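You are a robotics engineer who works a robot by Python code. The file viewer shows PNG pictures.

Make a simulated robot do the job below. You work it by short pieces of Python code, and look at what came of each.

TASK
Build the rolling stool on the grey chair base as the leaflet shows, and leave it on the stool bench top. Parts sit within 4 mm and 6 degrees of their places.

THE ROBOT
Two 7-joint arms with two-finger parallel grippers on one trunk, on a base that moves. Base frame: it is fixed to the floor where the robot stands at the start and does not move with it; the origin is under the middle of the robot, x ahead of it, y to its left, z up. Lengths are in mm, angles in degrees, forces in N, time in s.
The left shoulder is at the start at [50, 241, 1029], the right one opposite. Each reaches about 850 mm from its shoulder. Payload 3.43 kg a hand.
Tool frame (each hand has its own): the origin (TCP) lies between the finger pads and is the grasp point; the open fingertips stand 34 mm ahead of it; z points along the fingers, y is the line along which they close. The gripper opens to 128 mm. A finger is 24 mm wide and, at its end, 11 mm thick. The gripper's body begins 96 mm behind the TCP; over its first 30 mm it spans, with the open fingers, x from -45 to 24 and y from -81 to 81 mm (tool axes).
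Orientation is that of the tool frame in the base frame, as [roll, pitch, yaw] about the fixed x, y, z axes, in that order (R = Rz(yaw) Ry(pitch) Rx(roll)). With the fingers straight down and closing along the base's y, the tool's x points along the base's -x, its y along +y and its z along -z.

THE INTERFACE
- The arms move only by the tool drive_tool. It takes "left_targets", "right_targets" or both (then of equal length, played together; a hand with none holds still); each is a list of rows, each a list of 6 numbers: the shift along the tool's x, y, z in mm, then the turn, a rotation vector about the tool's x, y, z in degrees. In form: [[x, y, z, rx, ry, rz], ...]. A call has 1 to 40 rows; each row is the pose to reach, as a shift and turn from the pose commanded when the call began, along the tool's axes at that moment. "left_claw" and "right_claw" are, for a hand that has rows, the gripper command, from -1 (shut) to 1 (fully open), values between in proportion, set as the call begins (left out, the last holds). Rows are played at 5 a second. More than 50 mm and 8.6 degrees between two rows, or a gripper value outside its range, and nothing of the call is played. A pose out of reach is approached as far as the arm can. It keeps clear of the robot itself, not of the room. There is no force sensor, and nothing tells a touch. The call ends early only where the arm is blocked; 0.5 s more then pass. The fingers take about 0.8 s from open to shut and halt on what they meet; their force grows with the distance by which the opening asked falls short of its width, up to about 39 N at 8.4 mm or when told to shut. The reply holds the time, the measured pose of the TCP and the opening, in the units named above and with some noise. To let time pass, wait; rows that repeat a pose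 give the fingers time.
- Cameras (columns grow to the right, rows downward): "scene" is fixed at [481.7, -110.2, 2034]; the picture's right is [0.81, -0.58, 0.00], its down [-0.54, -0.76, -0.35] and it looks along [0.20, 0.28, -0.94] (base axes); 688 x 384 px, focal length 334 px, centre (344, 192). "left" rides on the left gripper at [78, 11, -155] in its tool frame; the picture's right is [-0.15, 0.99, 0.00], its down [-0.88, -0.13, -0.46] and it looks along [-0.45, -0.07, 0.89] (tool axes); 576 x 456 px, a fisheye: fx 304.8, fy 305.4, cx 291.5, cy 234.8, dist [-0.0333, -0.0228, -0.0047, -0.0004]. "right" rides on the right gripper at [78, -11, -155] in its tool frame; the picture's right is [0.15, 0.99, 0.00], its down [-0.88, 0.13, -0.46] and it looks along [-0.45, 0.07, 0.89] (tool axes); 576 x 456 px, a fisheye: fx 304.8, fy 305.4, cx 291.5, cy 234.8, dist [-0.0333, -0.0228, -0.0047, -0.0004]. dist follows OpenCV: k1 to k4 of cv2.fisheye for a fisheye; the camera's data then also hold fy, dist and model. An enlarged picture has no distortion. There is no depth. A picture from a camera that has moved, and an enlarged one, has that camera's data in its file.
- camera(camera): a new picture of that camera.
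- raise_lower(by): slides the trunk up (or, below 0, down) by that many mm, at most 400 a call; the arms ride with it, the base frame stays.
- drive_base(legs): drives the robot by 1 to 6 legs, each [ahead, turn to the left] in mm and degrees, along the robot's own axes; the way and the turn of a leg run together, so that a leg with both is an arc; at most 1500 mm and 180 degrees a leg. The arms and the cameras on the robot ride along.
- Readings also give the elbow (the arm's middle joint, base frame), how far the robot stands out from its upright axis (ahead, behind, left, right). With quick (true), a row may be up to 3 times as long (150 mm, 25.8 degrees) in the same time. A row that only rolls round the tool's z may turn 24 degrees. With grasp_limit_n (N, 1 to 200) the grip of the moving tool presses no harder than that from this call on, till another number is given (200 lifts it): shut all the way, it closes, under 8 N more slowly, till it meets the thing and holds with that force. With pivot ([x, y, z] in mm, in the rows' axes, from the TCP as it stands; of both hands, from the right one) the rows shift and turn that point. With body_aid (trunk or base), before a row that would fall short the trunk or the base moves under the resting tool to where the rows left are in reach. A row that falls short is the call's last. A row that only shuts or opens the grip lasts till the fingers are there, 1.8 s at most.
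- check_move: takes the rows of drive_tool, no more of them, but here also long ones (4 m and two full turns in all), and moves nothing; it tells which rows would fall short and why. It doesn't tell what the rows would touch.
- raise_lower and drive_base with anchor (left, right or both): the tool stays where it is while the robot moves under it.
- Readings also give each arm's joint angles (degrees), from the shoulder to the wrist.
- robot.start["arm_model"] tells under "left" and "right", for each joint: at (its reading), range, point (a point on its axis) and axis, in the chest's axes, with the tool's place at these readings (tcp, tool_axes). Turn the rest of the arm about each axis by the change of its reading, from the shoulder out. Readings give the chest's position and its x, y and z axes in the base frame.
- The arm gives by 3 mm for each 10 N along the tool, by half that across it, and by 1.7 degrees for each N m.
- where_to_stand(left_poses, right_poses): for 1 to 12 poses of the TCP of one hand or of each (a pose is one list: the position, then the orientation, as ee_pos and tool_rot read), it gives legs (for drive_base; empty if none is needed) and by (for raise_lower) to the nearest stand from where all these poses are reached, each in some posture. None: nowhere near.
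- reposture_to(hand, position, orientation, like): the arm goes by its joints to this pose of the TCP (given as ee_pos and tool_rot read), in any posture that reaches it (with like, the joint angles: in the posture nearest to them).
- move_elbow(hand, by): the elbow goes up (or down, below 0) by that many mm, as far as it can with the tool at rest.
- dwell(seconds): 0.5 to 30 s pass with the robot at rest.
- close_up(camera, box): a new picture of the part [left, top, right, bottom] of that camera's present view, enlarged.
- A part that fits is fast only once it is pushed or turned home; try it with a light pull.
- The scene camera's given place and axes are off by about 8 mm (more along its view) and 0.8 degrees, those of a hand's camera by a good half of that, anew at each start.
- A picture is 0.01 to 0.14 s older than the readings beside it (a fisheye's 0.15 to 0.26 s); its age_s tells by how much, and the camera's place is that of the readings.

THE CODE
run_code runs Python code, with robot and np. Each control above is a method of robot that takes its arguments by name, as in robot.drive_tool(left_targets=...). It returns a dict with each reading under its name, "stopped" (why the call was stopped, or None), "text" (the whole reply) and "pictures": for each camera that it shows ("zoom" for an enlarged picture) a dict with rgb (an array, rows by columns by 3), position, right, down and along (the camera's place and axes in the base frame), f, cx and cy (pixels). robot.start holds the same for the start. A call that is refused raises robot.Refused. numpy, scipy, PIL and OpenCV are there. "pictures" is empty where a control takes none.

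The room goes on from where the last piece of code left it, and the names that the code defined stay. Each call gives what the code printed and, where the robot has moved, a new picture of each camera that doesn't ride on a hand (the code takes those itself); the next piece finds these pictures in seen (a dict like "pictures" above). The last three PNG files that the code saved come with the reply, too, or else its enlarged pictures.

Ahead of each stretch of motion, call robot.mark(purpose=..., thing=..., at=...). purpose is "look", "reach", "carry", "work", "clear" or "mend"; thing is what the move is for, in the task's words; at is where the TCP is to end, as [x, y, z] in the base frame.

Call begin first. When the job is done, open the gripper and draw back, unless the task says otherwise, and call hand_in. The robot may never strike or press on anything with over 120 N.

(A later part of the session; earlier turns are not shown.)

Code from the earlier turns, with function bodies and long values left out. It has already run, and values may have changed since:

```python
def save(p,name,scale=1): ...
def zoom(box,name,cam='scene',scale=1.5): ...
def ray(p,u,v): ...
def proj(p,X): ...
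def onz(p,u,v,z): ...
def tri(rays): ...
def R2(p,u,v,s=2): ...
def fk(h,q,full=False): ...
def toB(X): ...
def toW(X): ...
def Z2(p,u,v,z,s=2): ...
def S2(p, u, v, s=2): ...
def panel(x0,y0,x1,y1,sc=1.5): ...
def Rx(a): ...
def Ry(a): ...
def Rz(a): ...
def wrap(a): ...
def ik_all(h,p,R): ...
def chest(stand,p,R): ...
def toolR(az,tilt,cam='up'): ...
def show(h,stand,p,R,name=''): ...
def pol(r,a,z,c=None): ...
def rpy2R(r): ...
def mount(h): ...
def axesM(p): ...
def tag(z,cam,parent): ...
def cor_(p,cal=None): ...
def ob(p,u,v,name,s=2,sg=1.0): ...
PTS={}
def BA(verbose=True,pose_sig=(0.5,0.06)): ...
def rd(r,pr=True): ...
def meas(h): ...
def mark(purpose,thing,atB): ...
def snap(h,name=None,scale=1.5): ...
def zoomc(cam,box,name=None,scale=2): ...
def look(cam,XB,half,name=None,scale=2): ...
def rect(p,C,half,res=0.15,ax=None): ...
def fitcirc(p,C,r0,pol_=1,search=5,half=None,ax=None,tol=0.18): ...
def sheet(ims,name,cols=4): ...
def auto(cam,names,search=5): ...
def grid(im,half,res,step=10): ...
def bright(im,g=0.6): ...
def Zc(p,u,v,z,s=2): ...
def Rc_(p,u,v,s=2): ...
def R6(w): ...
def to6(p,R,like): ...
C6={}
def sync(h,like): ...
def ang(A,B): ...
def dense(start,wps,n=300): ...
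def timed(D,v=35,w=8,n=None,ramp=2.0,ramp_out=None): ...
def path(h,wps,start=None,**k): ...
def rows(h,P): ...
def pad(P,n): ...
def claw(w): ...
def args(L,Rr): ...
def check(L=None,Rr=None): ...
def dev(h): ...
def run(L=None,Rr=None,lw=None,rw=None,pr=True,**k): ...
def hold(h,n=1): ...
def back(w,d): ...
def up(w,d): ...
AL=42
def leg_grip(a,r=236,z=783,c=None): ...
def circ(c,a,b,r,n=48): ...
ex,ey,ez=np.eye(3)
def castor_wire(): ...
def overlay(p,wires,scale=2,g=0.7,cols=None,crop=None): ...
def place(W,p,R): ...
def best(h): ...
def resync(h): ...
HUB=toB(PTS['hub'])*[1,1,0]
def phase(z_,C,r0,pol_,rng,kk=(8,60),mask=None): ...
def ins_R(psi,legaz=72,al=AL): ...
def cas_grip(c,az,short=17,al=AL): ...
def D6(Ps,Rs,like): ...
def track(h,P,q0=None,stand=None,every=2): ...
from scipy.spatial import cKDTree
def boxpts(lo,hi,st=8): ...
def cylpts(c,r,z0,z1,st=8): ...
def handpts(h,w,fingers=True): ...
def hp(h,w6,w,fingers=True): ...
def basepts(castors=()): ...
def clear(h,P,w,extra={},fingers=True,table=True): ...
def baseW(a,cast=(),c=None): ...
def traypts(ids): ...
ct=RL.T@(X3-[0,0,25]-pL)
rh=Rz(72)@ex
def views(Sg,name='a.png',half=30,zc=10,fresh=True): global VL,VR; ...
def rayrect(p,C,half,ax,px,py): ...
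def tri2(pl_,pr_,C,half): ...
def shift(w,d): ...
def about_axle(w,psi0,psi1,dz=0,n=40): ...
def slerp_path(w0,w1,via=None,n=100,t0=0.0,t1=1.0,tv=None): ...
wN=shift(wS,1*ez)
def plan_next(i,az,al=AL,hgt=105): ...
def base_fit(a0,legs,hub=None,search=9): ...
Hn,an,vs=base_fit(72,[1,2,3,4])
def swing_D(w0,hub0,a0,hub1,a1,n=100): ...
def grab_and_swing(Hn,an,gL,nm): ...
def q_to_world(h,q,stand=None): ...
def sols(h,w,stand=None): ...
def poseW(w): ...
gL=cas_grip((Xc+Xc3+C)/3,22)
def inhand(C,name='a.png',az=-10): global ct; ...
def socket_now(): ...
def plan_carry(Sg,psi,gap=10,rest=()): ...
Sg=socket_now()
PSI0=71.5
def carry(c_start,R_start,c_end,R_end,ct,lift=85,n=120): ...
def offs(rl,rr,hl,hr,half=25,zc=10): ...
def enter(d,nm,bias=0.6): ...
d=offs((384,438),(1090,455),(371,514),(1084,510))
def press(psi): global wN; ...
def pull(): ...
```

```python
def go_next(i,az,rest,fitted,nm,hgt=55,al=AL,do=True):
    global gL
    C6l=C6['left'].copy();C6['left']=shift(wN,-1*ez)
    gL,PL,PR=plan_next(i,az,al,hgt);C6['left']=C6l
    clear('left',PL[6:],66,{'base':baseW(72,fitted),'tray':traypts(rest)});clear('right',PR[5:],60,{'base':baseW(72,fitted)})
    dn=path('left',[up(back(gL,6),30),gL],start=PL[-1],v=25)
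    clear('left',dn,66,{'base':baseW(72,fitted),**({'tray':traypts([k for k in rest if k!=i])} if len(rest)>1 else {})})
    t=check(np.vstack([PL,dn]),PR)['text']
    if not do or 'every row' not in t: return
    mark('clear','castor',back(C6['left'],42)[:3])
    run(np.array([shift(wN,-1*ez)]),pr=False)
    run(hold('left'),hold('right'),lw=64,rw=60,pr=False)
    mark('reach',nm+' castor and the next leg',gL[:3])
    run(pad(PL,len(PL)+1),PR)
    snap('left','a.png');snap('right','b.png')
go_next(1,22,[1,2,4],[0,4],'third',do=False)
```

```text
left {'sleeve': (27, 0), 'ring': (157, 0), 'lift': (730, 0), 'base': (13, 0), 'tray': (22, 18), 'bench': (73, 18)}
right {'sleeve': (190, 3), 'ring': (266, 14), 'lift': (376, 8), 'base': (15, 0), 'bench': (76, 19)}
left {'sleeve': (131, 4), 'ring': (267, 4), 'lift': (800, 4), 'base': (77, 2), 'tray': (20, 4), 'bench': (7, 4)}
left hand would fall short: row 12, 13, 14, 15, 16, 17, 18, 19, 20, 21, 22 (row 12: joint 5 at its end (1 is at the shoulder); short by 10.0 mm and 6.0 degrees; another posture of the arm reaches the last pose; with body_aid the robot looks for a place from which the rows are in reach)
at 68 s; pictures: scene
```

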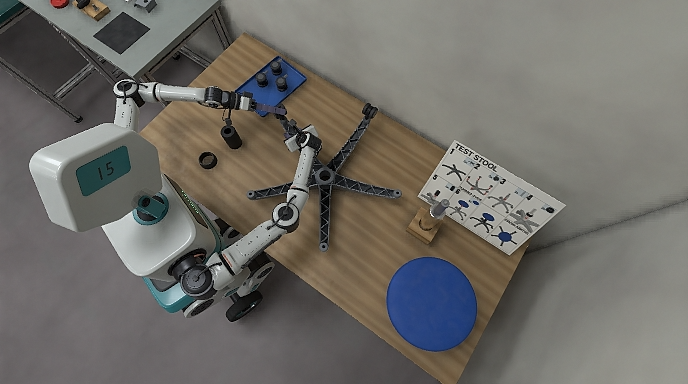

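```python
def plan_next(i,az,al=AL,hgt=55):
    g=cas_grip(toB(PTS[f'c{i}']),az,al=al);w0=C6['left'];pre=up(back(g,15),hgt)
    v1=up(back(w0,42),6);v2=(v1+pre)/2;v2[:3]+=[-12,8,0];v2[2]=885;v2[4]=46
    PL=path('left',[v1,v2,pre])
    r0=C6['right'];a0=r0[3]
    wps=[back(leg_grip(a),d) for a,d in((a0+2,55),(a0+24,75),(a0+48,75),(a0+72,65))]
    PR=path('right',wps,n=len(PL))
    return g,PL,PR
print(C6['left'])
g_,PL,PR=plan_next(1,22);track('left',PL,every=3)
go_next(1,22,[1,2,4],[0,4],'third',do=False)
```

```text
[898.8 410.7 869.4 -50.9  62.3 125.7]
0 [80, 67, -86, 110, -109, 25, -110] psi 90.0 jump 3
3 [84, 77, -86, 115, -104, 30, -103] psi 90.0 jump 10
6 [90, 75, -90, 114, -113, 39, -72] psi 90.0 jump 10
9 [93, 72, -92, 113, -118, 48, -45] psi 90.0 jump 9
12 [95, 69, -92, 109, -120, 56, -21] psi 90.0 jump 8
15 [94, 66, -92, 105, -123, 62, 2] psi 90.0 jump 7
18 [92, 63, -91, 100, -126, 66, 24] psi 90.0 jump 7
21 [90, 59, -90, 92, -128, 69, 45] psi 90.0 jump 7
24 [87, 54, -89, 83, -131, 71, 66] psi 90.0 jump 7
26 [86, 52, -89, 80, -132, 72, 72] psi 90.0 jump 2
left {'sleeve': (68, 1), 'ring': (205, 0), 'lift': (751, 0), 'base': (42, 0), 'tray': (22, 20), 'bench': (73, 20)}
right {'sleeve': (190, 3), 'ring': (266, 15), 'lift': (376, 9), 'base': (13, 0), 'bench': (75, 0)}
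left {'sleeve': (131, 4), 'ring': (267, 4), 'lift': (800, 4), 'base': (77, 2), 'tray': (20, 4), 'bench': (7, 4)}
every row is in reach
at 68 s; pictures: scene
```

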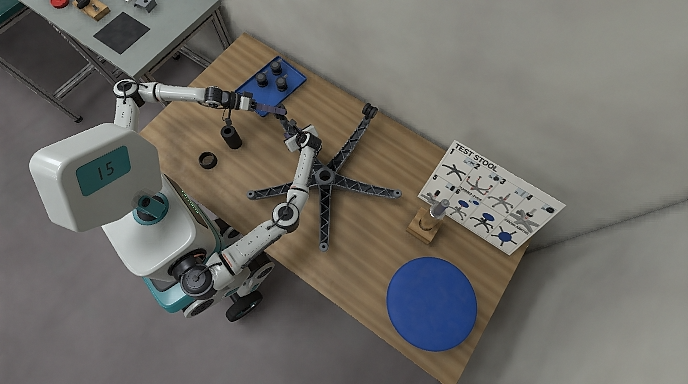

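```python
print(min(cKDTree(hp('right',b,60)).query(hp('left',a,64))[0].min() for a,b in zip(PL,PR)))
go_next(1,22,[1,2,4],[0,4],'third')
```

```text
88.61382022225686
left {'sleeve': (68, 1), 'ring': (205, 0), 'lift': (751, 0), 'base': (42, 0), 'tray': (22, 20), 'bench': (73, 20)}
right {'sleeve': (190, 3), 'ring': (266, 15), 'lift': (376, 9), 'base': (13, 0), 'bench': (75, 0)}
left {'sleeve': (131, 4), 'ring': (267, 4), 'lift': (800, 4), 'base': (77, 2), 'tray': (20, 4), 'bench': (7, 4)}
every row is in reach
t 75.4 chest z 1026.1
   left [1019.7  627.9  826.8] dev [0.8 1.3 0. ] [-0.2  0.1 -0.1] w 63.4 q [76, 50, -72, 79, -138, 76, 67] elb [643. 750. 978.]
   right [655.4 213.4 830.3] dev [-1.4  0.6  1.3] [ 0.   0.1 -0. ] w 59.7 q [85, 17, -87, 64, 128, -105, 73] elb [ 526.  -25. 1002.]
at 75 s; pictures: scene, a.png, b.png
```

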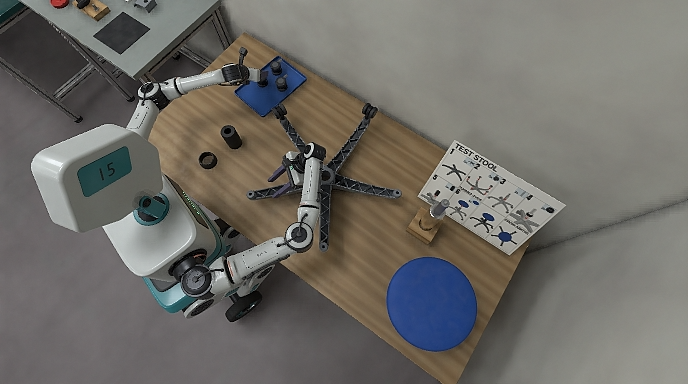

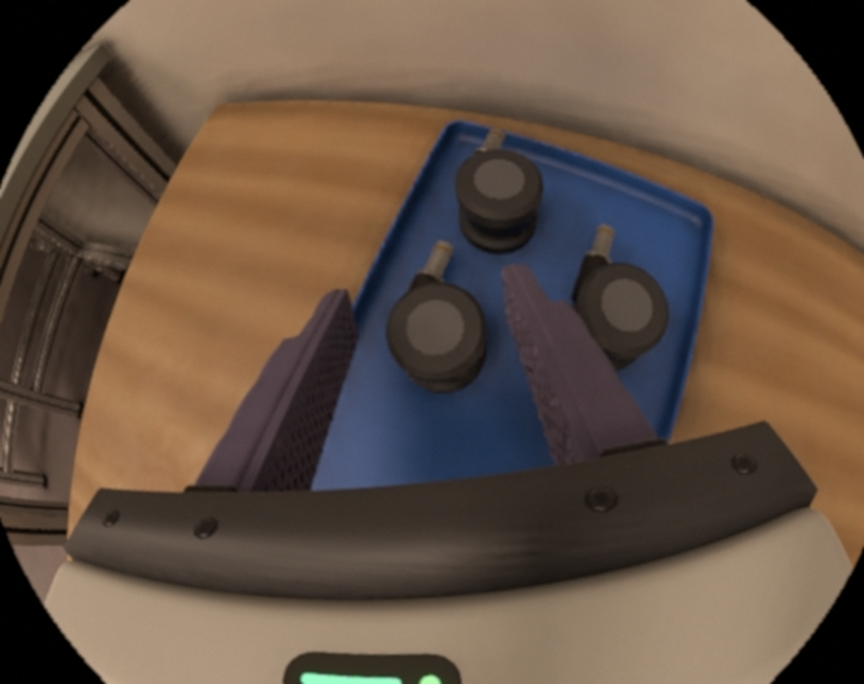

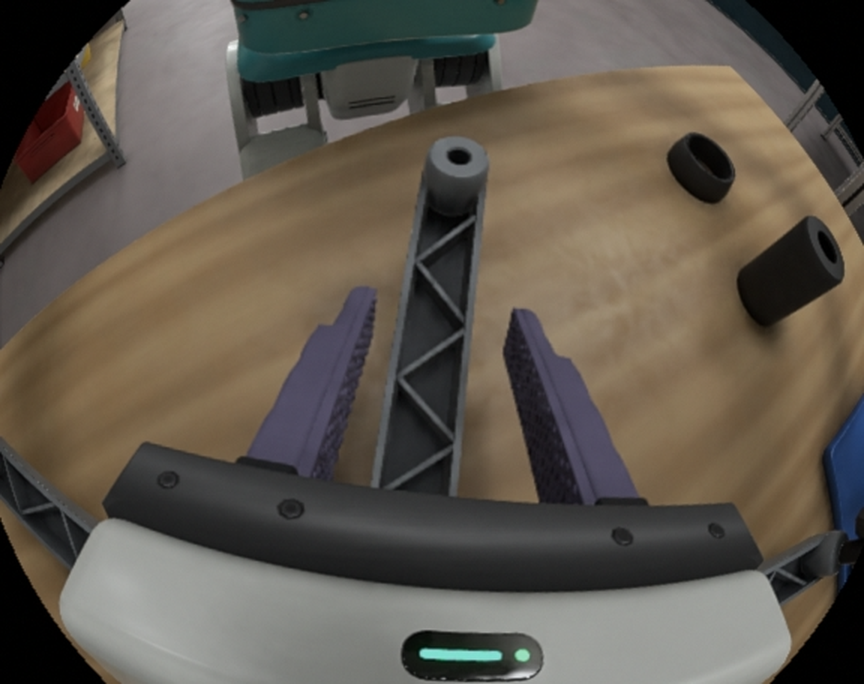

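```python
def grab_both(i,az,legs,al=AL,nm=''):
    global Hn,an,gL
    Hn,an,vs=base_fit(72,legs) if len(legs)>1 else (HUB,72,0)
    C=pol(297.5,an+72,822.8,Hn);z_=look('right',C,30);Xc,r,e,vis=fitcirc(z_,C,5.75,1,6);print('right cam',Xc-C,round(r,2),round(e,2))
    assert np.linalg.norm(Xc-C)<4 and e<.1
    C=toB(PTS[f'c{i}']);z_=look('left',C,40);Xk,r,e,vis=fitcirc(z_,C,13.75,-1,5);print('left cam',Xk-C,round(r,2),round(e,2))
    assert np.linalg.norm(Xk-C)<3 and e<.1
    resync('left');resync('right')
    gL=cas_grip((Xk+C)/2,az,al=al,short=17.5);g=leg_grip(an+72,c=Hn)
    PL=path('left',[up(back(gL,6),30),gL],v=25);PR=path('right',[g],n=len(PL))
    t=check(PL,PR)['text'];assert 'every row' in t
    mark('reach',nm+' castor and the next leg',gL[:3])
    run(PL,PR,pr=False);run(hold('left'),hold('right'),lw=0,rw=0)
    inhand(C)
grab_both(1,22,[1,2,3],nm='third')
def plan_carry2(psi,rest,fitted,gap=9):
    R_e=ins_R(psi);w0=C6['left'];we=to6(pol(297.5,72,823.8)+20*rh+(53+gap)*ez-R_e@ct,R_e,np.array([0,0,0,-58,78,103.]))
    v1=up(w0,60);v1[0]-=10;v1[3]-=4;v1[5]=4
    v2=w0*.4+we*.6;v2[2]=893;v2[4]=53
    v3=w0*.1+we*.9;v3[2]=905;v3[4]=70
    PL=path('left',[v1,v2,v3,we]);PR=timed(swing_D(C6['right'],Hn,an+72,HUB,72),v=30,w=7);PRp=pad(PR,len(PL))
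    clear('left',PL,49,{'tray':traypts(rest)} if rest else {})
    cas=lambda w:w[:3]+R6(w)@ct
    print('base gap',min(cKDTree(baseW(b[3],fitted)).query(hp('left',a,49))[0].min() for a,b in zip(PL,PRp)).round(),'hands',min(cKDTree(hp('right',b,38)).query(hp('left',a,49))[0].min() for a,b in zip(PL,PRp)).round(),len(PL),len(PR))
    w_in=shift(PL[-1],-18*ez);P2=timed(about_axle(w_in,psi,46,-6),w=6)
    check(np.vstack([PL,w_in,P2,shift(P2[-1],-18*ez)]),PR);return pad(PL,len(PL)+1),PR
PSI0=72.5
PL,PR=plan_carry2(PSI0,[2,4],[3,4]);track('left',PL,every=3);
```

```text
base [808.  100.2  71.6] res [ 0.   0.1  0.  -0.1 -0.   0. ]
right cam [ 0.4 -1.3  0. ] 5.74 0.03
left cam [-0.8 -0.6  0. ] 13.71 0.08
every row is in reach
t 78.2 chest z 1026.9
   left [1028.2  630.   761.3] dev [0.7 0.1 0.3] [ 0.1 -0.2 -0. ] w 48.7 q [70, 48, -74, 74, -142, 69, 70] elb [636. 745. 954.]
   right [617.1 237.2 782.9] dev [-0.9 -2.9 -0.1] [ 0.1 -0.  -0. ] w 37.7 q [80, 20, -89, 76, 126, -96, 77] elb [512. -39. 979.]
cap [ 0.4 -0.9  0. ] r 13.76 0.04 centre in tool [-0.5 -0.  16.7]
left {'sleeve': (42, 24), 'ring': (154, 24), 'lift': (675, 24), 'tray': (29, 0), 'bench': (16, 0)}
base gap 22.0 hands 85.0 25 13
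every row is in reach
0 [70, 50, -73, 76, -142, 70, 69] psi 81.0 jump 2
3 [77, 57, -73, 86, -134, 72, 52] psi 81.0 jump 7
6 [78, 60, -73, 93, -131, 69, 31] psi 81.0 jump 7
9 [77, 63, -72, 99, -128, 64, 11] psi 81.0 jump 7
12 [76, 64, -71, 103, -125, 57, -10] psi 81.0 jump 7
15 [73, 66, -69, 106, -121, 49, -33] psi 81.0 jump 8
18 [67, 68, -65, 108, -115, 37, -59] psi 81.0 jump 9
21 [58, 68, -60, 107, -98, 23, -97] psi 81.0 jump 15
24 [50, 66, -57, 103, -61, 15, -149] psi 81.0 jump 8
25 [50, 66, -57, 103, -61, 15, -149] psi 81.0 jump 0
at 78 s; pictures: scene, a.png
```

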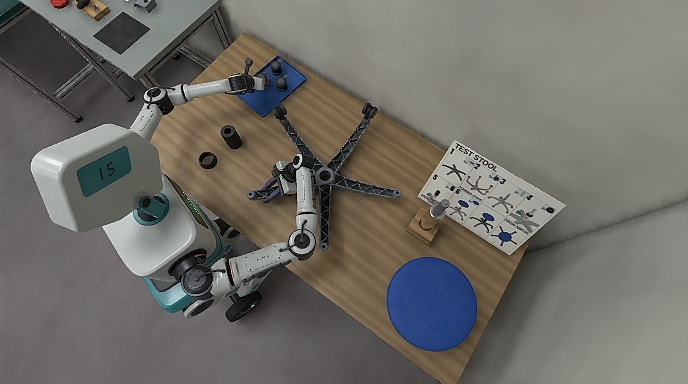

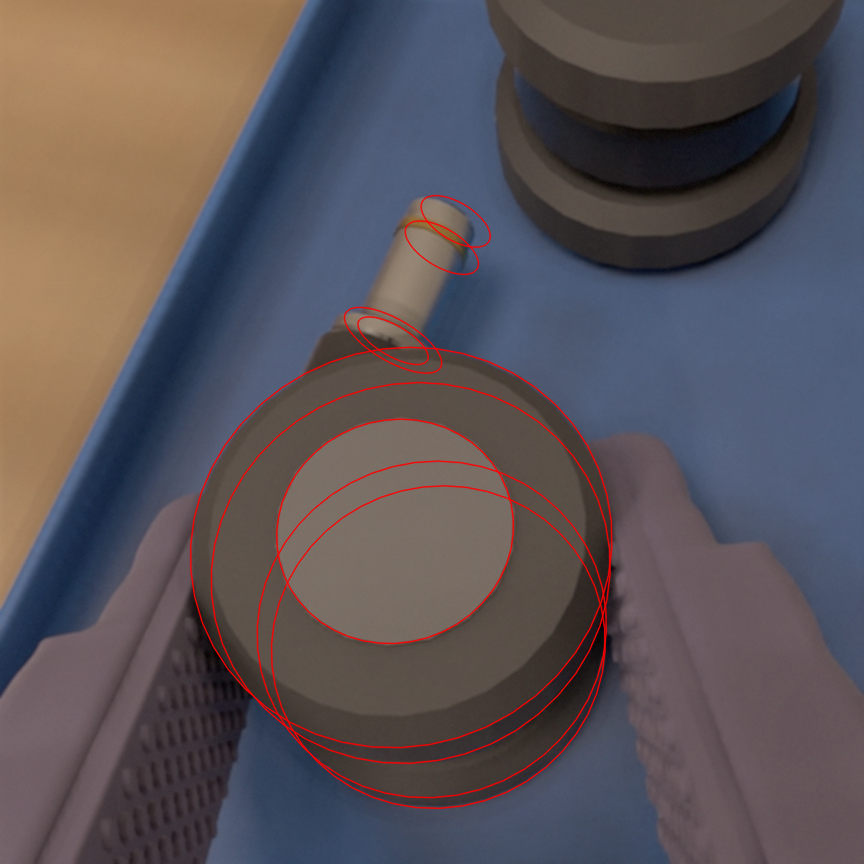

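```python
def do_carry(PL,PR,nm):
    global Sg
    mark('carry',nm+' castor',PL[-1][:3]);run(PL,PR)
    Sg=pol(297.5,72,823.8);views(Sg,half=25,zc=10)
do_carry(PL,PR,'third')
```

```text
t 83.6 chest z 1030.7
   left [901.5 416.5 889.2] dev [ 1.8 -0.2  0.2] [-0.1  0.1  0.1] w 48.5 q [54, 66, -62, 102, -56, 14, -153] elb [567. 821. 958.]
   right [883.3 326.7 782.8] dev [-0.1  1.2 -0.2] [ 0.  -0.3  0.1] w 37.7 q [80, 0, -87, 40, 120, -57, 119] elb [554.  61. 983.]
at 84 s; pictures: scene, a.png
```

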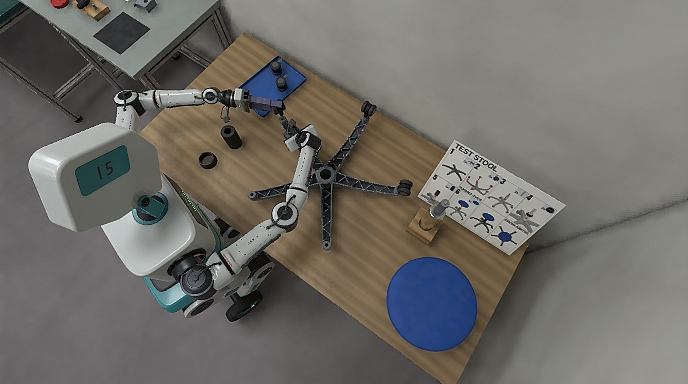

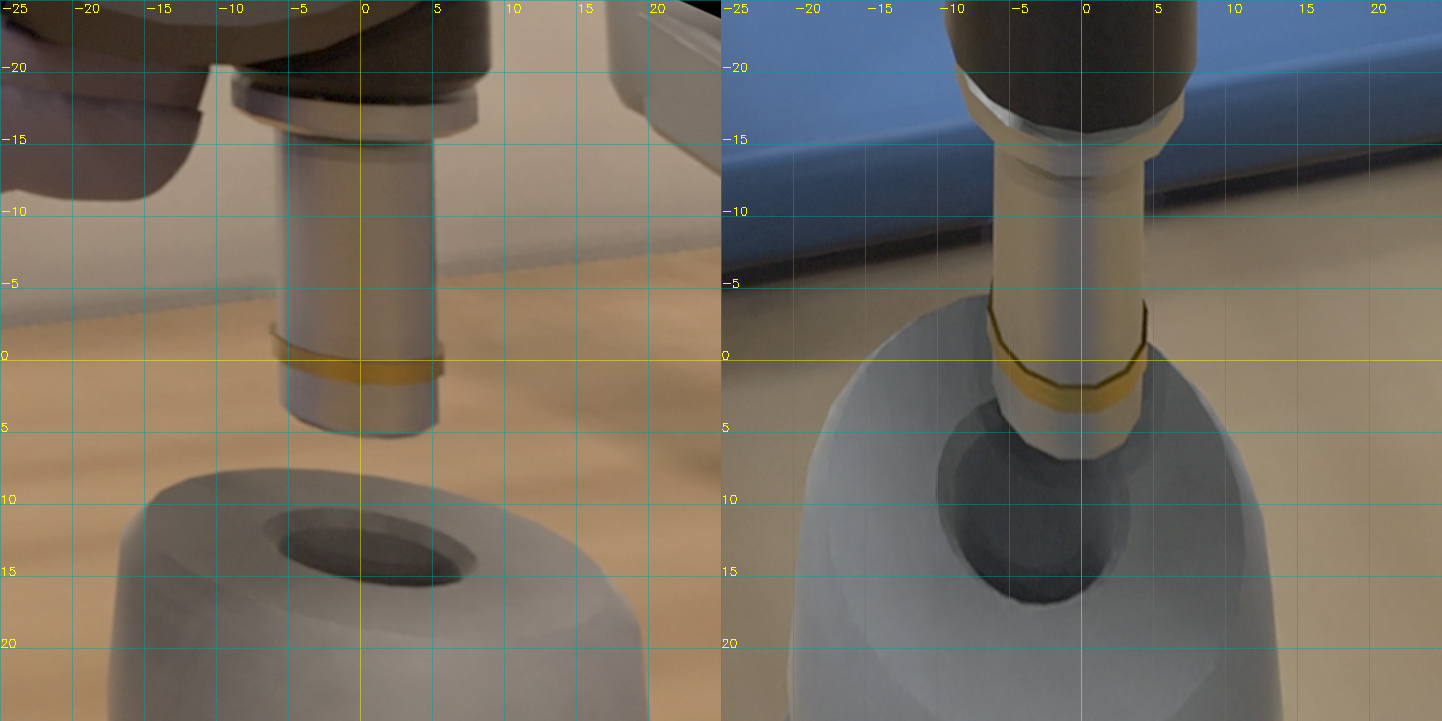

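```python
def approach(d):
    P=path('left',[shift(C6['left'],d+3.5*ez+0.6*rh)],n=2);run(pad(P,4),pr=False);views(Sg,half=25,zc=10)
d=offs((357,355),(1068,322),(370,548),(1033,498));approach(d)
```

```text
res [0.5, 0.5] [0.4, 0.4] radial 0.18 tang 2.41 tip above 7.82
at 85 s; pictures: scene, a.png
```

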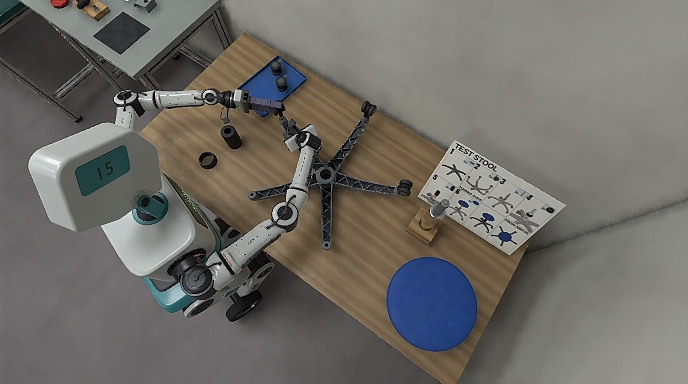

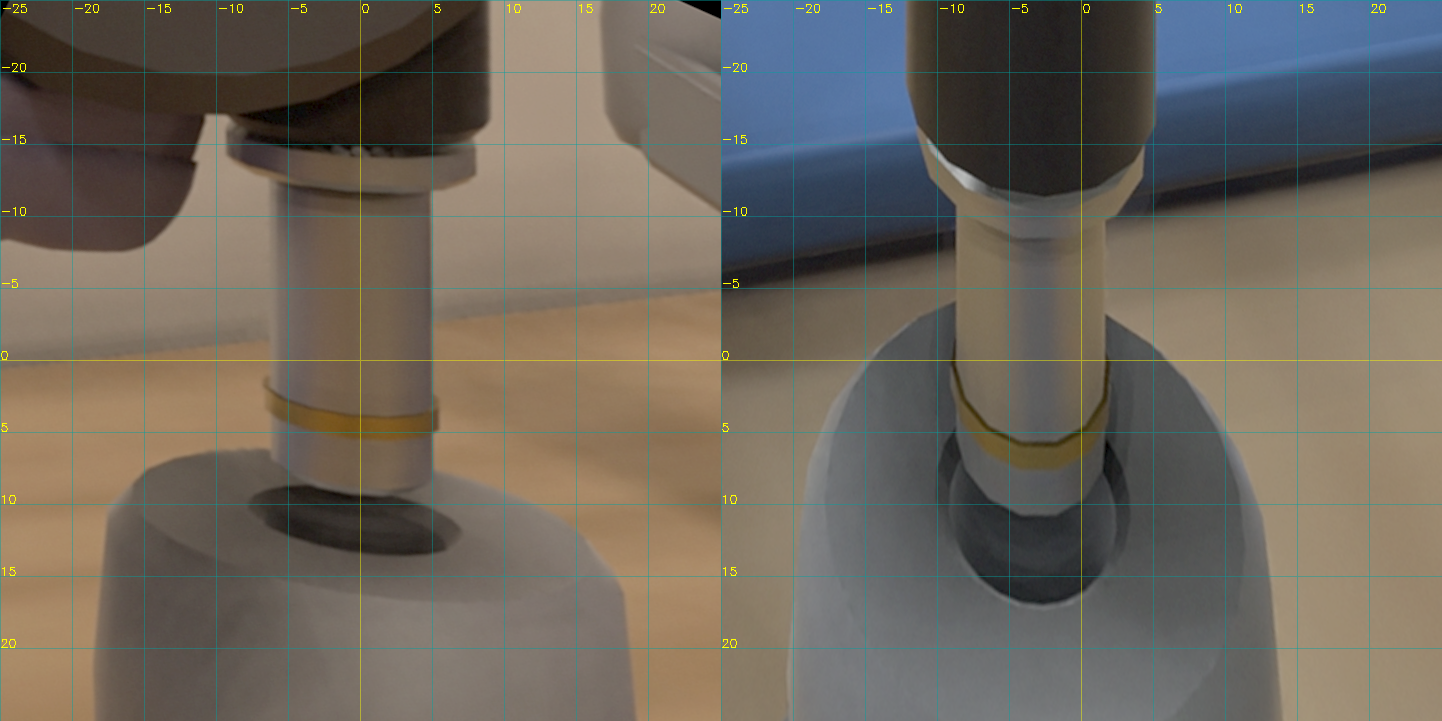

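```python
d=offs((351,409),(1030,378),(355,520),(1033,498));enter(d,'third',bias=0.5)
```

```text
res [0.4, 0.4] [0.5, 0.5] radial -0.49 tang -0.22 tip above 3.15
t 86.4 chest z 1030.7
   left [898.4 417.9 873.2] dev [ 0.6 -0.3  0.1] [ 0.4 -0.1  0.1] w 48.5 q [50, 66, -60, 102, -54, 13, -157] elb [561. 825. 946.]
   right [883.3 326.3 782.8] dev [-0.1  0.8 -0.2] [-0.1 -0.3 -0.1] w 37.7 q [80, 0, -87, 40, 120, -57, 119] elb [551.  58. 980.]
at 86 s; pictures: scene, a.png
```

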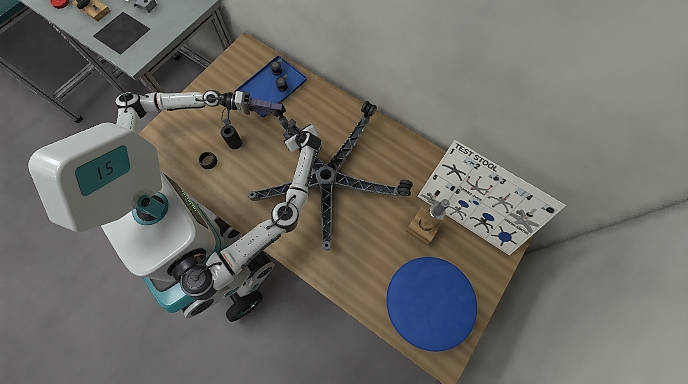

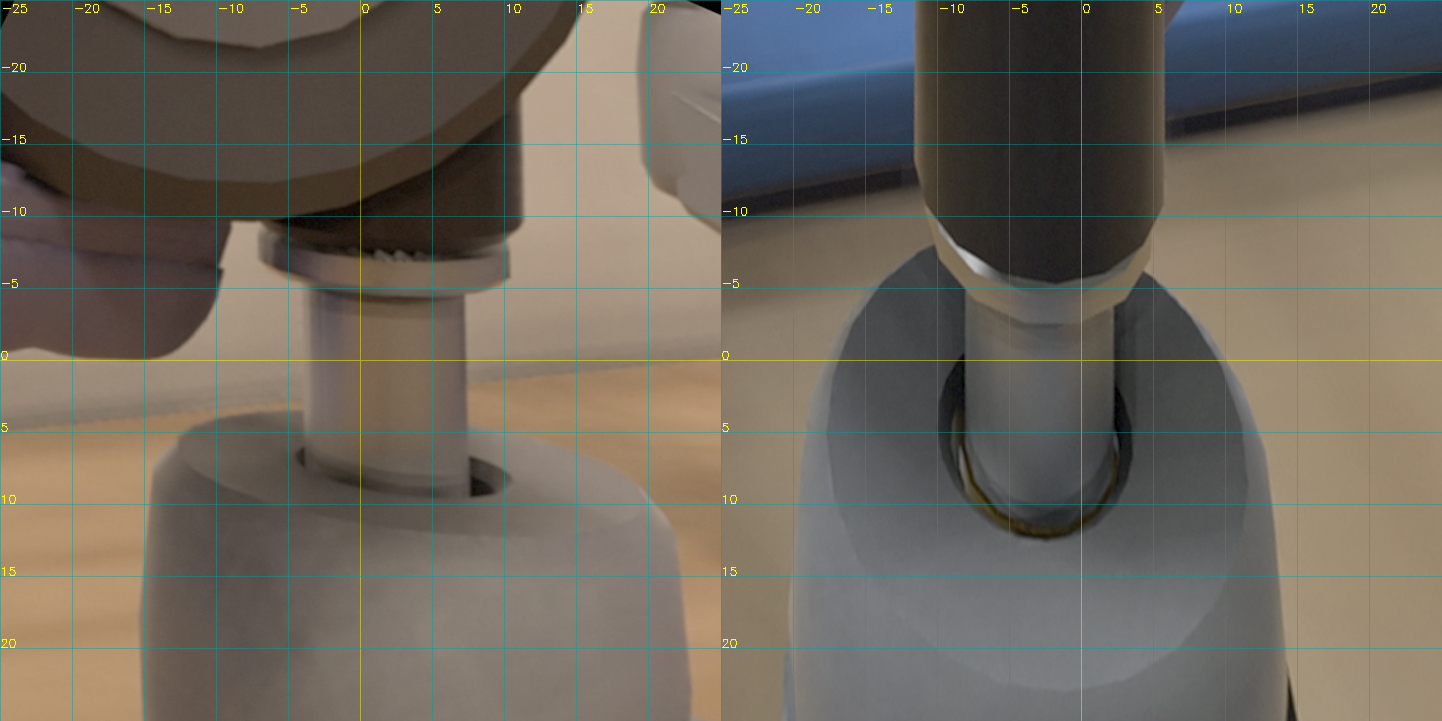

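```python
press(PSI0);pull()
```

```text
t 89.1 chest z 1030.7
   left [899.1 415.7 856.6] dev [2.2 0.5 4.6] [-0.2  0.   0.3] w 48.5 q [77, 66, -86, 107, -111, 22, -110] elb [588. 815. 999.]
   right [882.9 324.2 777.3] dev [-0.5 -1.3 -5.7] [-0.7  0.3  0.1] w 37.7 q [80, 0, -88, 39, 120, -57, 119] elb [554.  64. 980.]
t 90.4 chest z 1030.7
   left [897.5 412.8 865.7] dev [ 0.6 -2.5 -4.3] [ 0.1 -0.1 -0.2] w 48.5 q [78, 66, -85, 108, -111, 24, -110] elb [ 587.  815. 1001.]
   right [883.6 324.7 782.8] dev [ 0.2 -0.8 -0.2] [ 0.4 -0.4 -0.1] w 37.7 q [80, 1, -87, 41, 120, -57, 119] elb [549.  59. 980.]
at 90 s; pictures: scene, a.png, b.png
```

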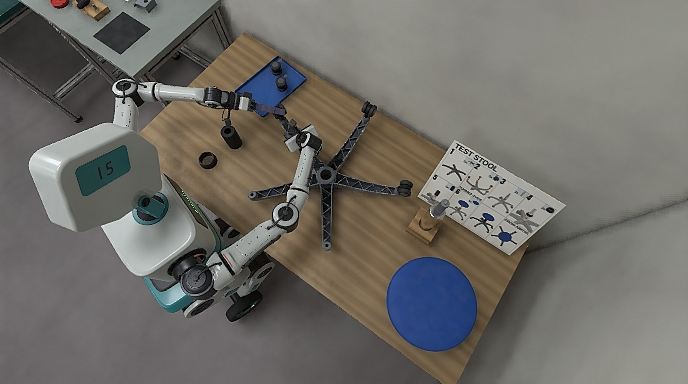

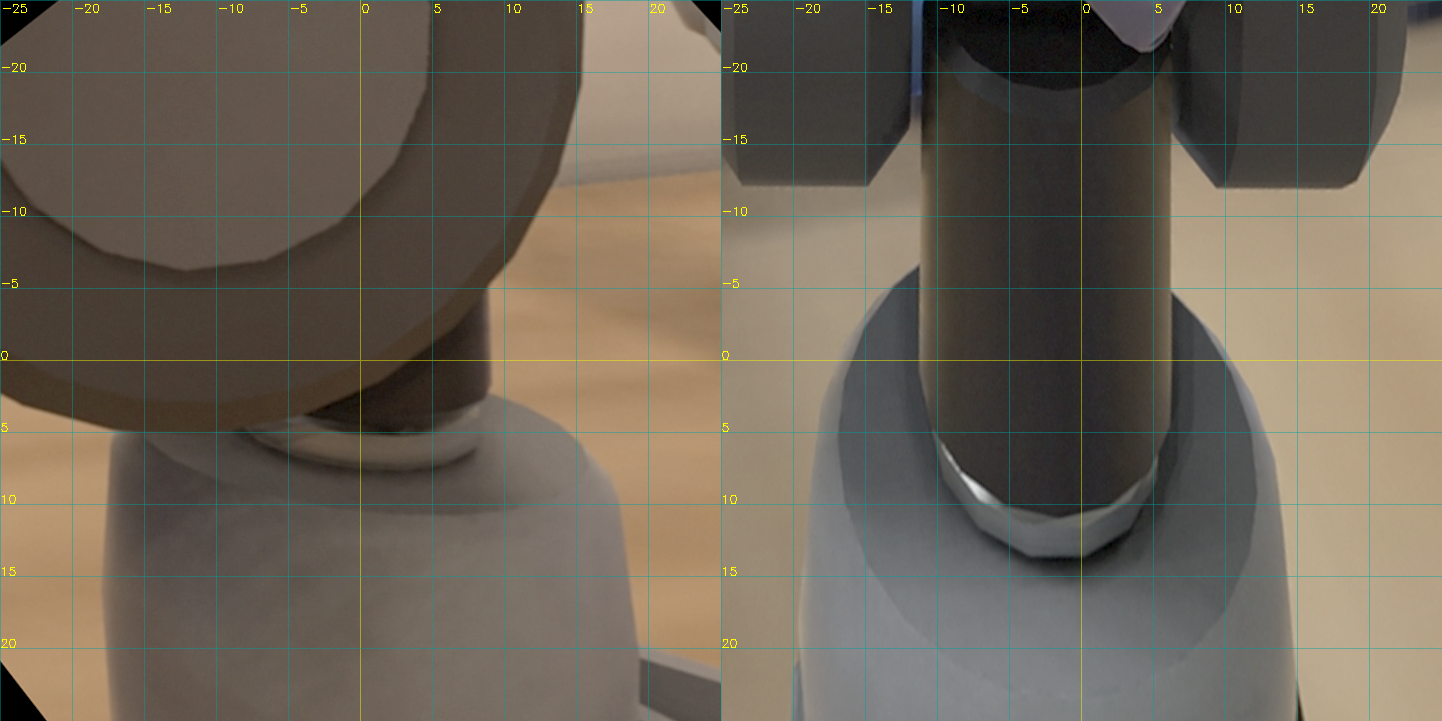

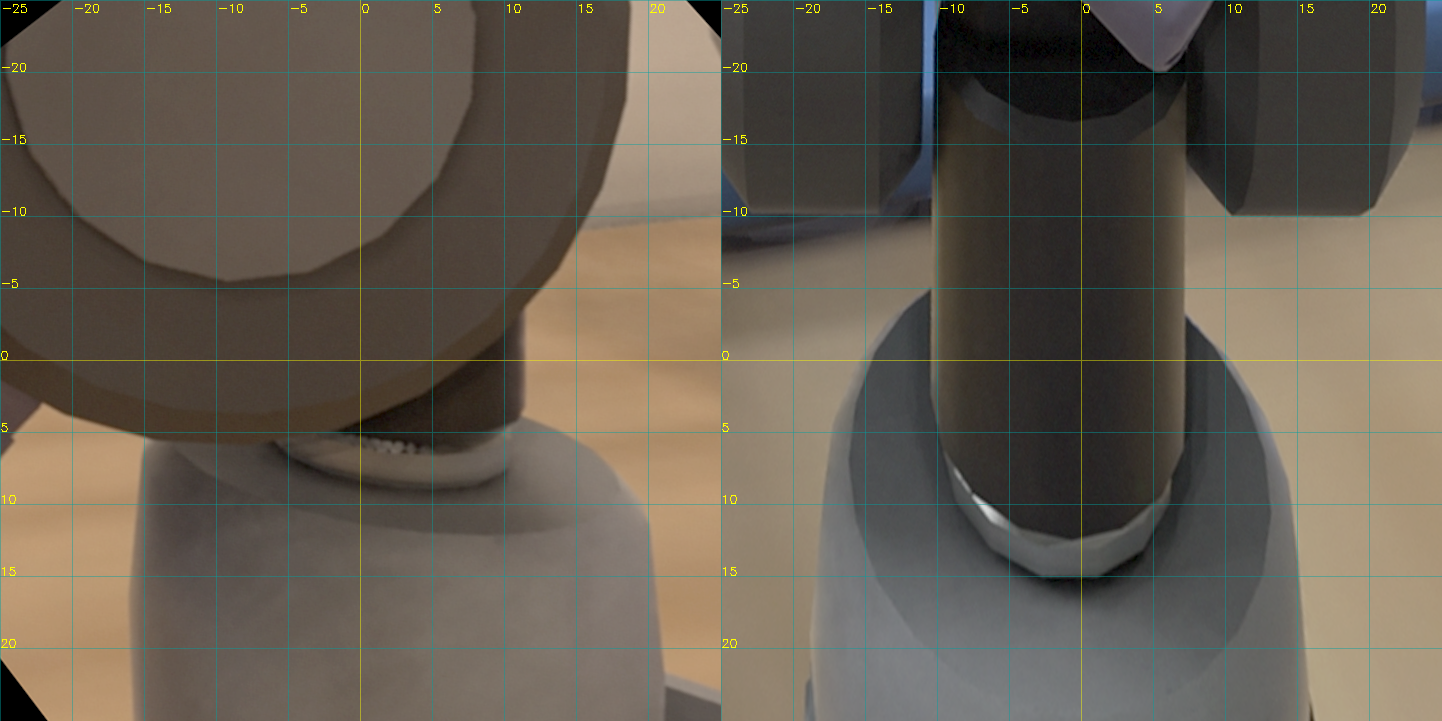

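```python
go_next(4,22,[2,4],[0,4,3],'fourth',do=False)
```

```text
left {'sleeve': (67, 0), 'ring': (208, 0), 'lift': (717, 20), 'base': (20, 17), 'tray': (22, 20), 'bench': (73, 20)}
right {'sleeve': (190, 3), 'ring': (266, 15), 'lift': (376, 9), 'base': (13, 0), 'bench': (75, 0)}
left {'sleeve': (145, 4), 'ring': (290, 4), 'lift': (711, 4), 'base': (8, 2), 'tray': (37, 4), 'bench': (7, 4)}
every row is in reach
at 90 s; pictures: scene
```

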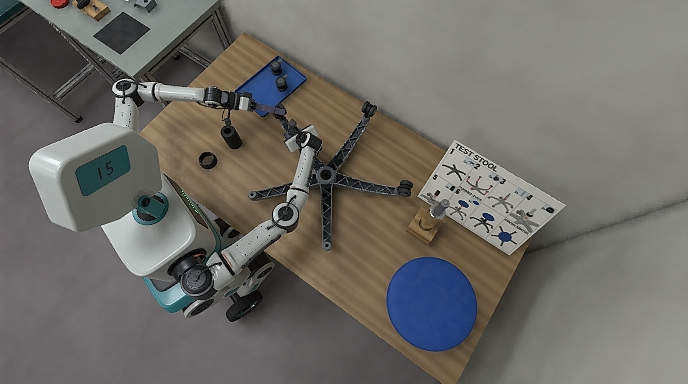

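```python
go_next(4,22,[2,4],[0,4,3],'fourth',hgt=85)
def grab_seq(i,az,legs,fitted_after,nm,al=AL):
    global Hn,an,gL
    Hn,an,vs=base_fit(72,legs) if len(legs)>1 else (HUB,72,0)
    C=pol(297.5,an+72,822.8,Hn);z_=look('right',C,30);Xc,r,e,vis=fitcirc(z_,C,5.75,1,6);print('right cam',Xc-C,round(r,2),round(e,2))
    assert np.linalg.norm(Xc-C)<4 and e<.1
    C=toB(PTS[f'c{i}']);z_=look('left',C,40);Xk,r,e,vis=fitcirc(z_,C,13.75,-1,5);print('left cam',Xk-C,round(r,2),round(e,2))
    assert np.linalg.norm(Xk-C)<3 and e<.1
    resync('left');resync('right')
    gL=cas_grip((Xk+C)/2,az,al=al,short=17.5);g=leg_grip(an+72,c=Hn)
    PR=timed(swing_D(g,Hn,an+72,HUB,72),v=30,w=7)
    PL=path('left',[up(back(gL,6),35),gL],v=22);PL=np.vstack([hold('left',7),PL]);n=max(len(PL),len(PR))
    print('gap',[round(cKDTree(baseW(b[3],fitted_after)).query(hp('left',a,66))[0].min()) for a,b in zip(pad(PL,n),pad(PR,n))])
    return g,PL,PR
g,PL,PR=grab_seq(4,22,[1,2],[4,3,2],'fourth')
```

```text
left {'sleeve': (67, 0), 'ring': (208, 0), 'lift': (722, 20), 'base': (29, 0), 'tray': (51, 20), 'bench': (103, 20)}
right {'sleeve': (190, 3), 'ring': (266, 15), 'lift': (376, 9), 'base': (13, 0), 'bench': (75, 0)}
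left {'sleeve': (145, 5), 'ring': (290, 5), 'lift': (711, 5), 'base': (9, 3), 'tray': (37, 5), 'bench': (7, 5)}
every row is in reach
t 97.7 chest z 1024.3
   left [1053.8  536.8  857.1] dev [0.3 0.2 0.3] [ 0.1  0.1 -0.1] w 63.6 q [81, 33, -70, 63, -142, 81, 65] elb [676. 664. 990.]
   right [655.5 212.1 829.5] dev [-1.2 -0.7  0.5] [-0.1 -0.  -0. ] w 59.4 q [85, 17, -87, 63, 127, -106, 73] elb [ 524.  -23. 1001.]
base [813.2  99.5  73. ] res [-0.  0.  0. -0.]
right cam [-0.2 -0.2  0. ] 5.71 0.01
left cam [-0.8 -0.4  0. ] 13.76 0.03
gap [46, 43, 43, 47, 75, 110, 147, 184, 156, 121, 87, 61, 49, 47]
at 98 s; pictures: scene, a.png, b.png
```

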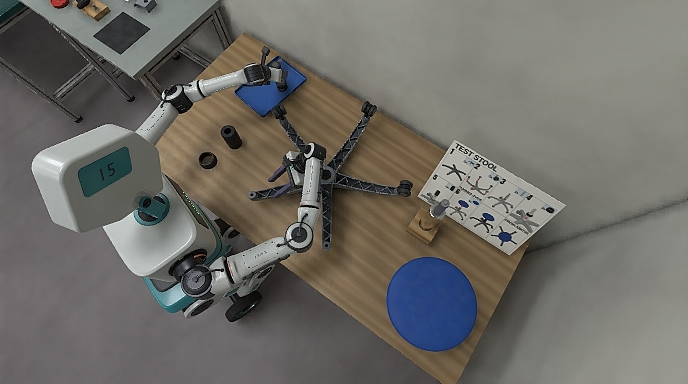

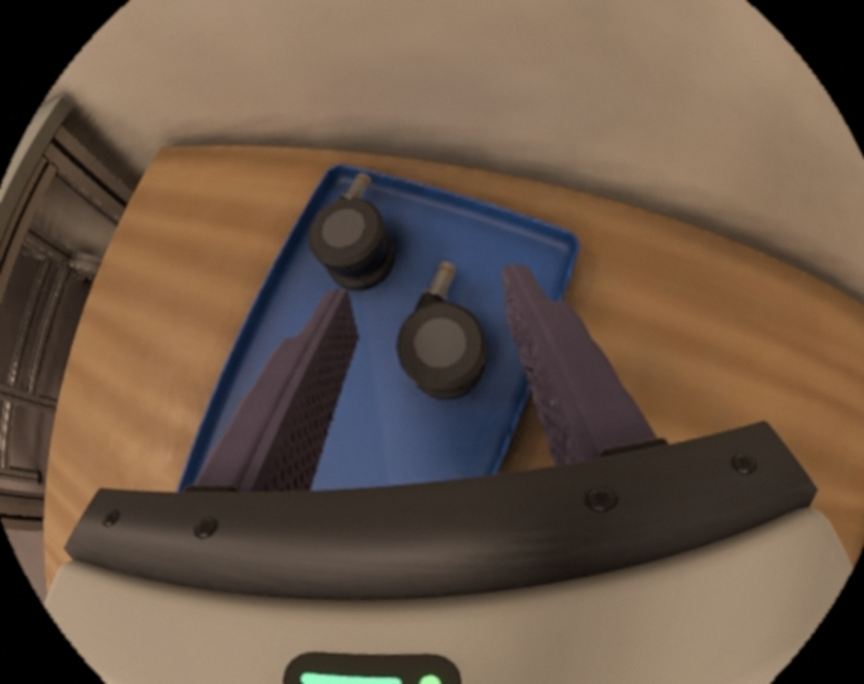

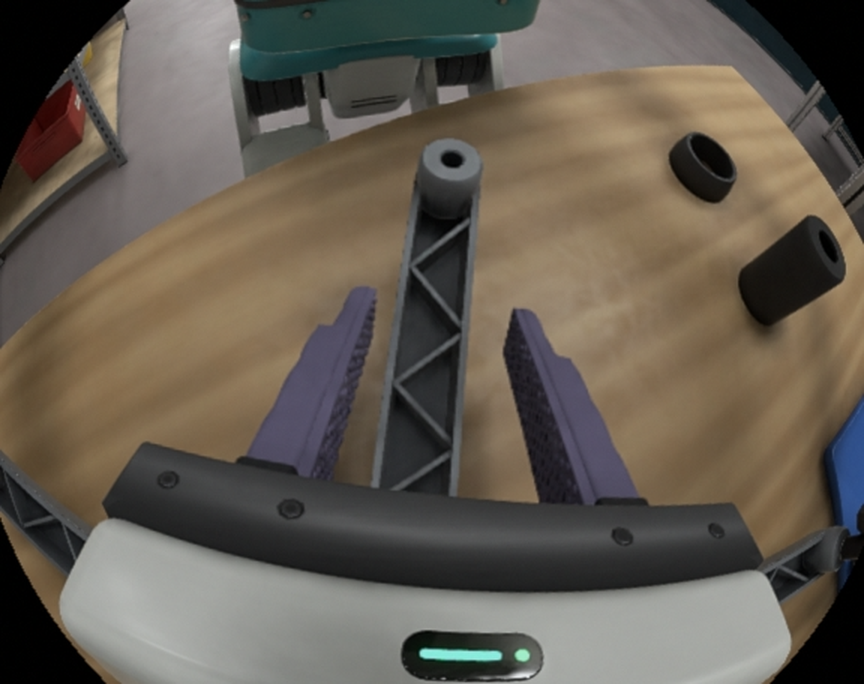

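```python
def do_seq(g,PL,PR,i,nm):
    mark('reach','chair base leg',g[:3])
    run(Rr=path('right',[g],v=25),pr=False);run(Rr=hold('right'),rw=0,pr=False)
    t=check(PL,PR)['text'];assert 'every row' in t
    mark('reach',nm+' castor, turning the next socket into place',gL[:3])
    run(PL,PR,pr=False);run(hold('left'),lw=0)
    inhand(toB(PTS[f'c{i}']))
do_seq(g,PL,PR,4,'fourth')
def plan_carry3(psi,rest,fitted,gap=9):
    global Sg
    Sg=socket_now()
    R_e=ins_R(psi);w0=C6['left'];we=to6(Sg+20*rh+(53+gap)*ez-R_e@ct,R_e,np.array([0,0,0,-58,78,103.]))
    v1=up(w0,60);v1[0]-=10;v1[3]-=4;v1[5]=4
    v2=w0*.4+we*.6;v2[2]=893;v2[4]=53
    v3=w0*.1+we*.9;v3[2]=905;v3[4]=70
    PL=path('left',[v1,v2,v3,we])
    clear('left',PL,49,{'base':baseW(72,fitted),'right':hp('right',C6['right'],38),**({'tray':traypts(rest)} if rest else {})})
    w_in=shift(PL[-1],-18*ez);P2=timed(about_axle(w_in,psi,46,-6),w=6)
    check(np.vstack([PL,w_in,P2,shift(P2[-1],-18*ez)]));return pad(PL,len(PL)+2)
PL=plan_carry3(PSI0,[2],[4,3,2])
```

```text
every row is in reach
t 104.8 chest z 1031.2
   left [1063.   540.2  759.8] dev [ 0.9  0.3 -1.2] [-0.2 -0.2  0.1] w 49.0 q [72, 31, -73, 56, -146, 69, 69] elb [671. 655. 953.]
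   right [883.7 326.7 782.6] dev [ 0.3  1.1 -0.4] [-0.2 -0.4  0.6] w 37.9 q [80, 0, -85, 39, 119, -58, 118] elb [552.  62. 980.]
cap [ 0.6 -1.   0. ] r 13.76 0.04 centre in tool [ 0.3  0.  16.6]
socket [898.6 385.9 822.8] 5.72 0.02
left {'sleeve': (42, 24), 'ring': (152, 24), 'lift': (677, 24), 'base': (22, 24), 'right': (86, 24), 'tray': (40, 0), 'bench': (16, 0)}
every row is in reach
at 105 s; pictures: scene, a.png
```

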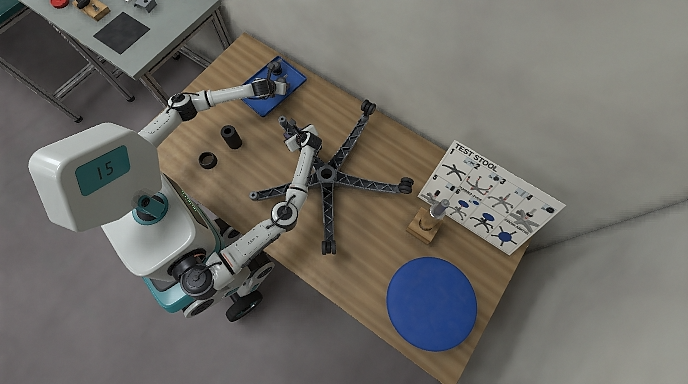

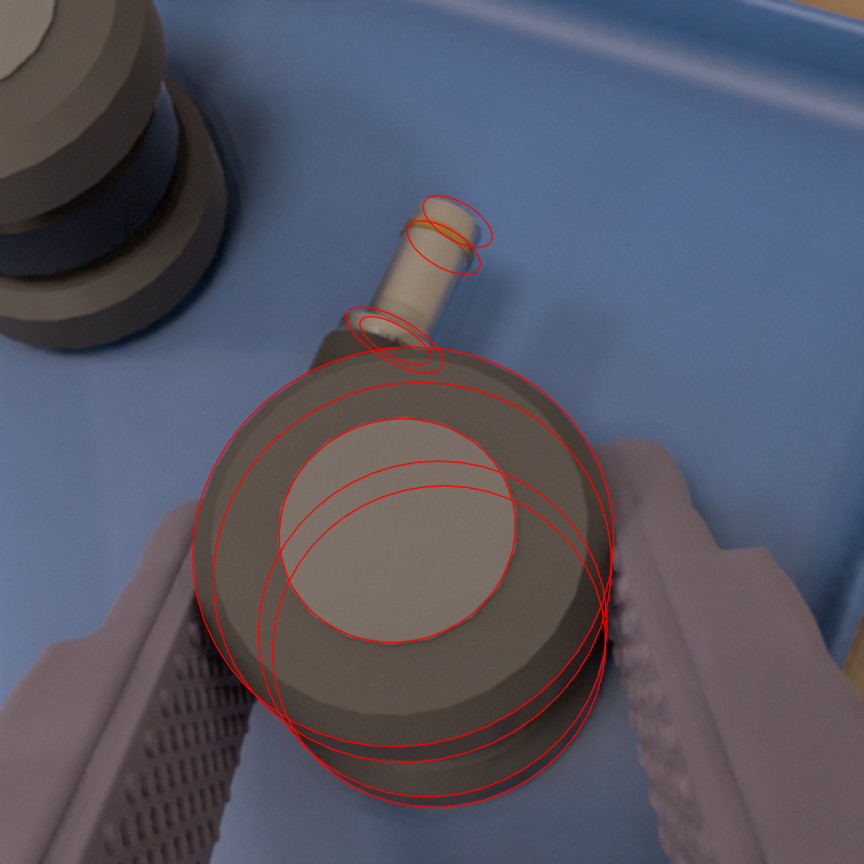

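```python
mark('carry','fourth castor',PL[-1][:3]);run(PL);views(Sg,half=25,zc=10)
```

```text
t 110.4 chest z 1031.2
   left [898.4 418.9 888.8] dev [ 1.8 -0.1 -0.4] [-0.2 -0.1  0. ] w 49.0 q [52, 67, -61, 103, -55, 14, -155] elb [559. 824. 955.]
   right [883.  324.5 782.3] dev [-0.4 -1.  -0.7] [ 0.2 -0.5  0.6] w 37.8 q [80, 0, -85, 40, 119, -58, 118] elb [551.  62. 977.]
at 110 s; pictures: scene, a.png
```

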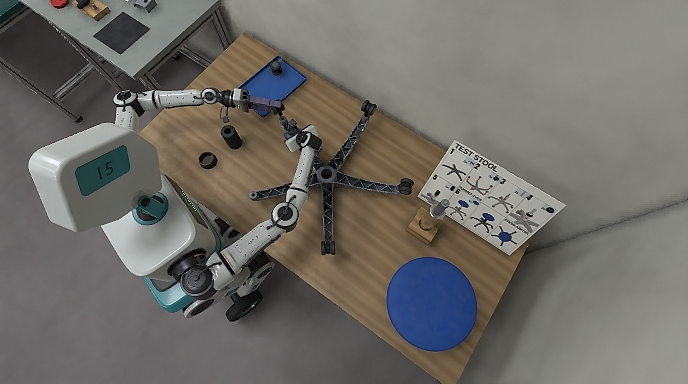

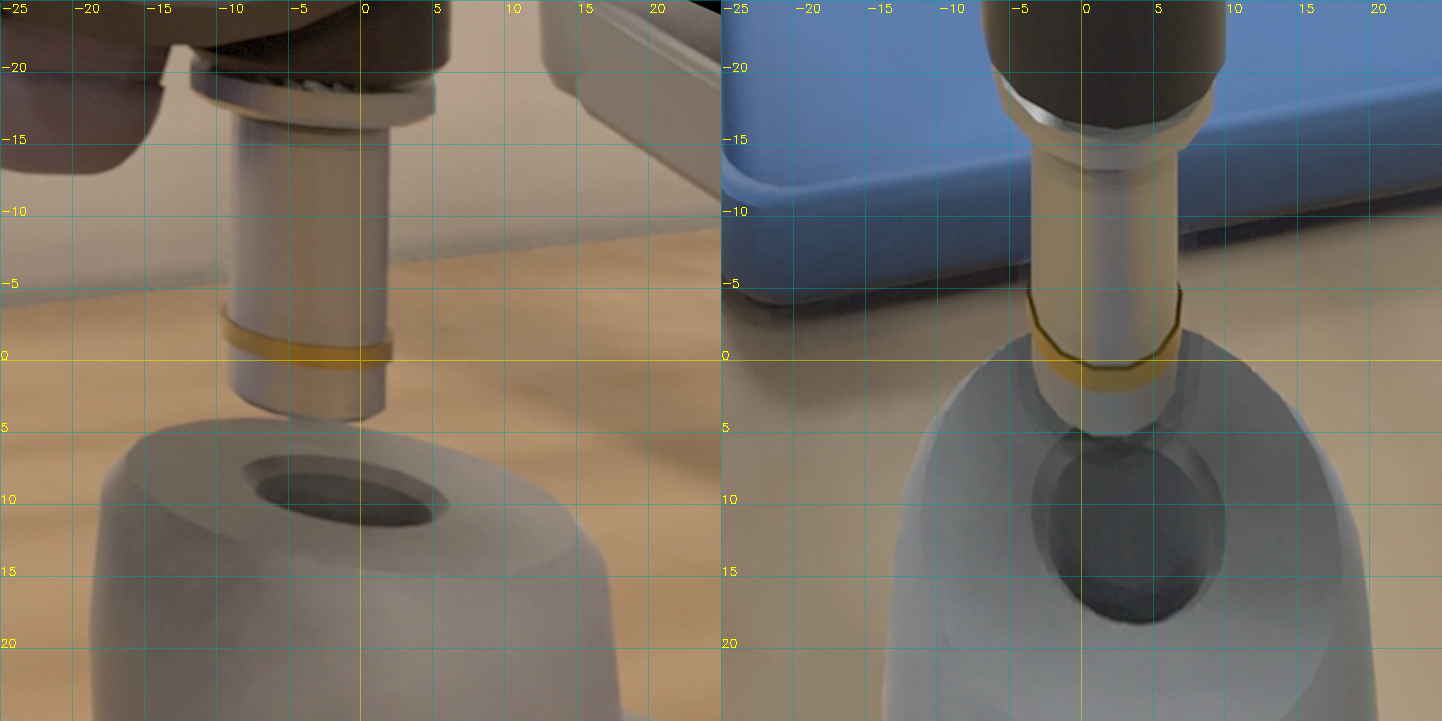

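```python
d=offs((307,340),(1104,303),(344,491),(1128,522));approach(d)
```

```text
res [0.1, 0.1] [0.1, 0.1] radial -3.54 tang -1.48 tip above 6.80
at 111 s; pictures: scene, a.png
```

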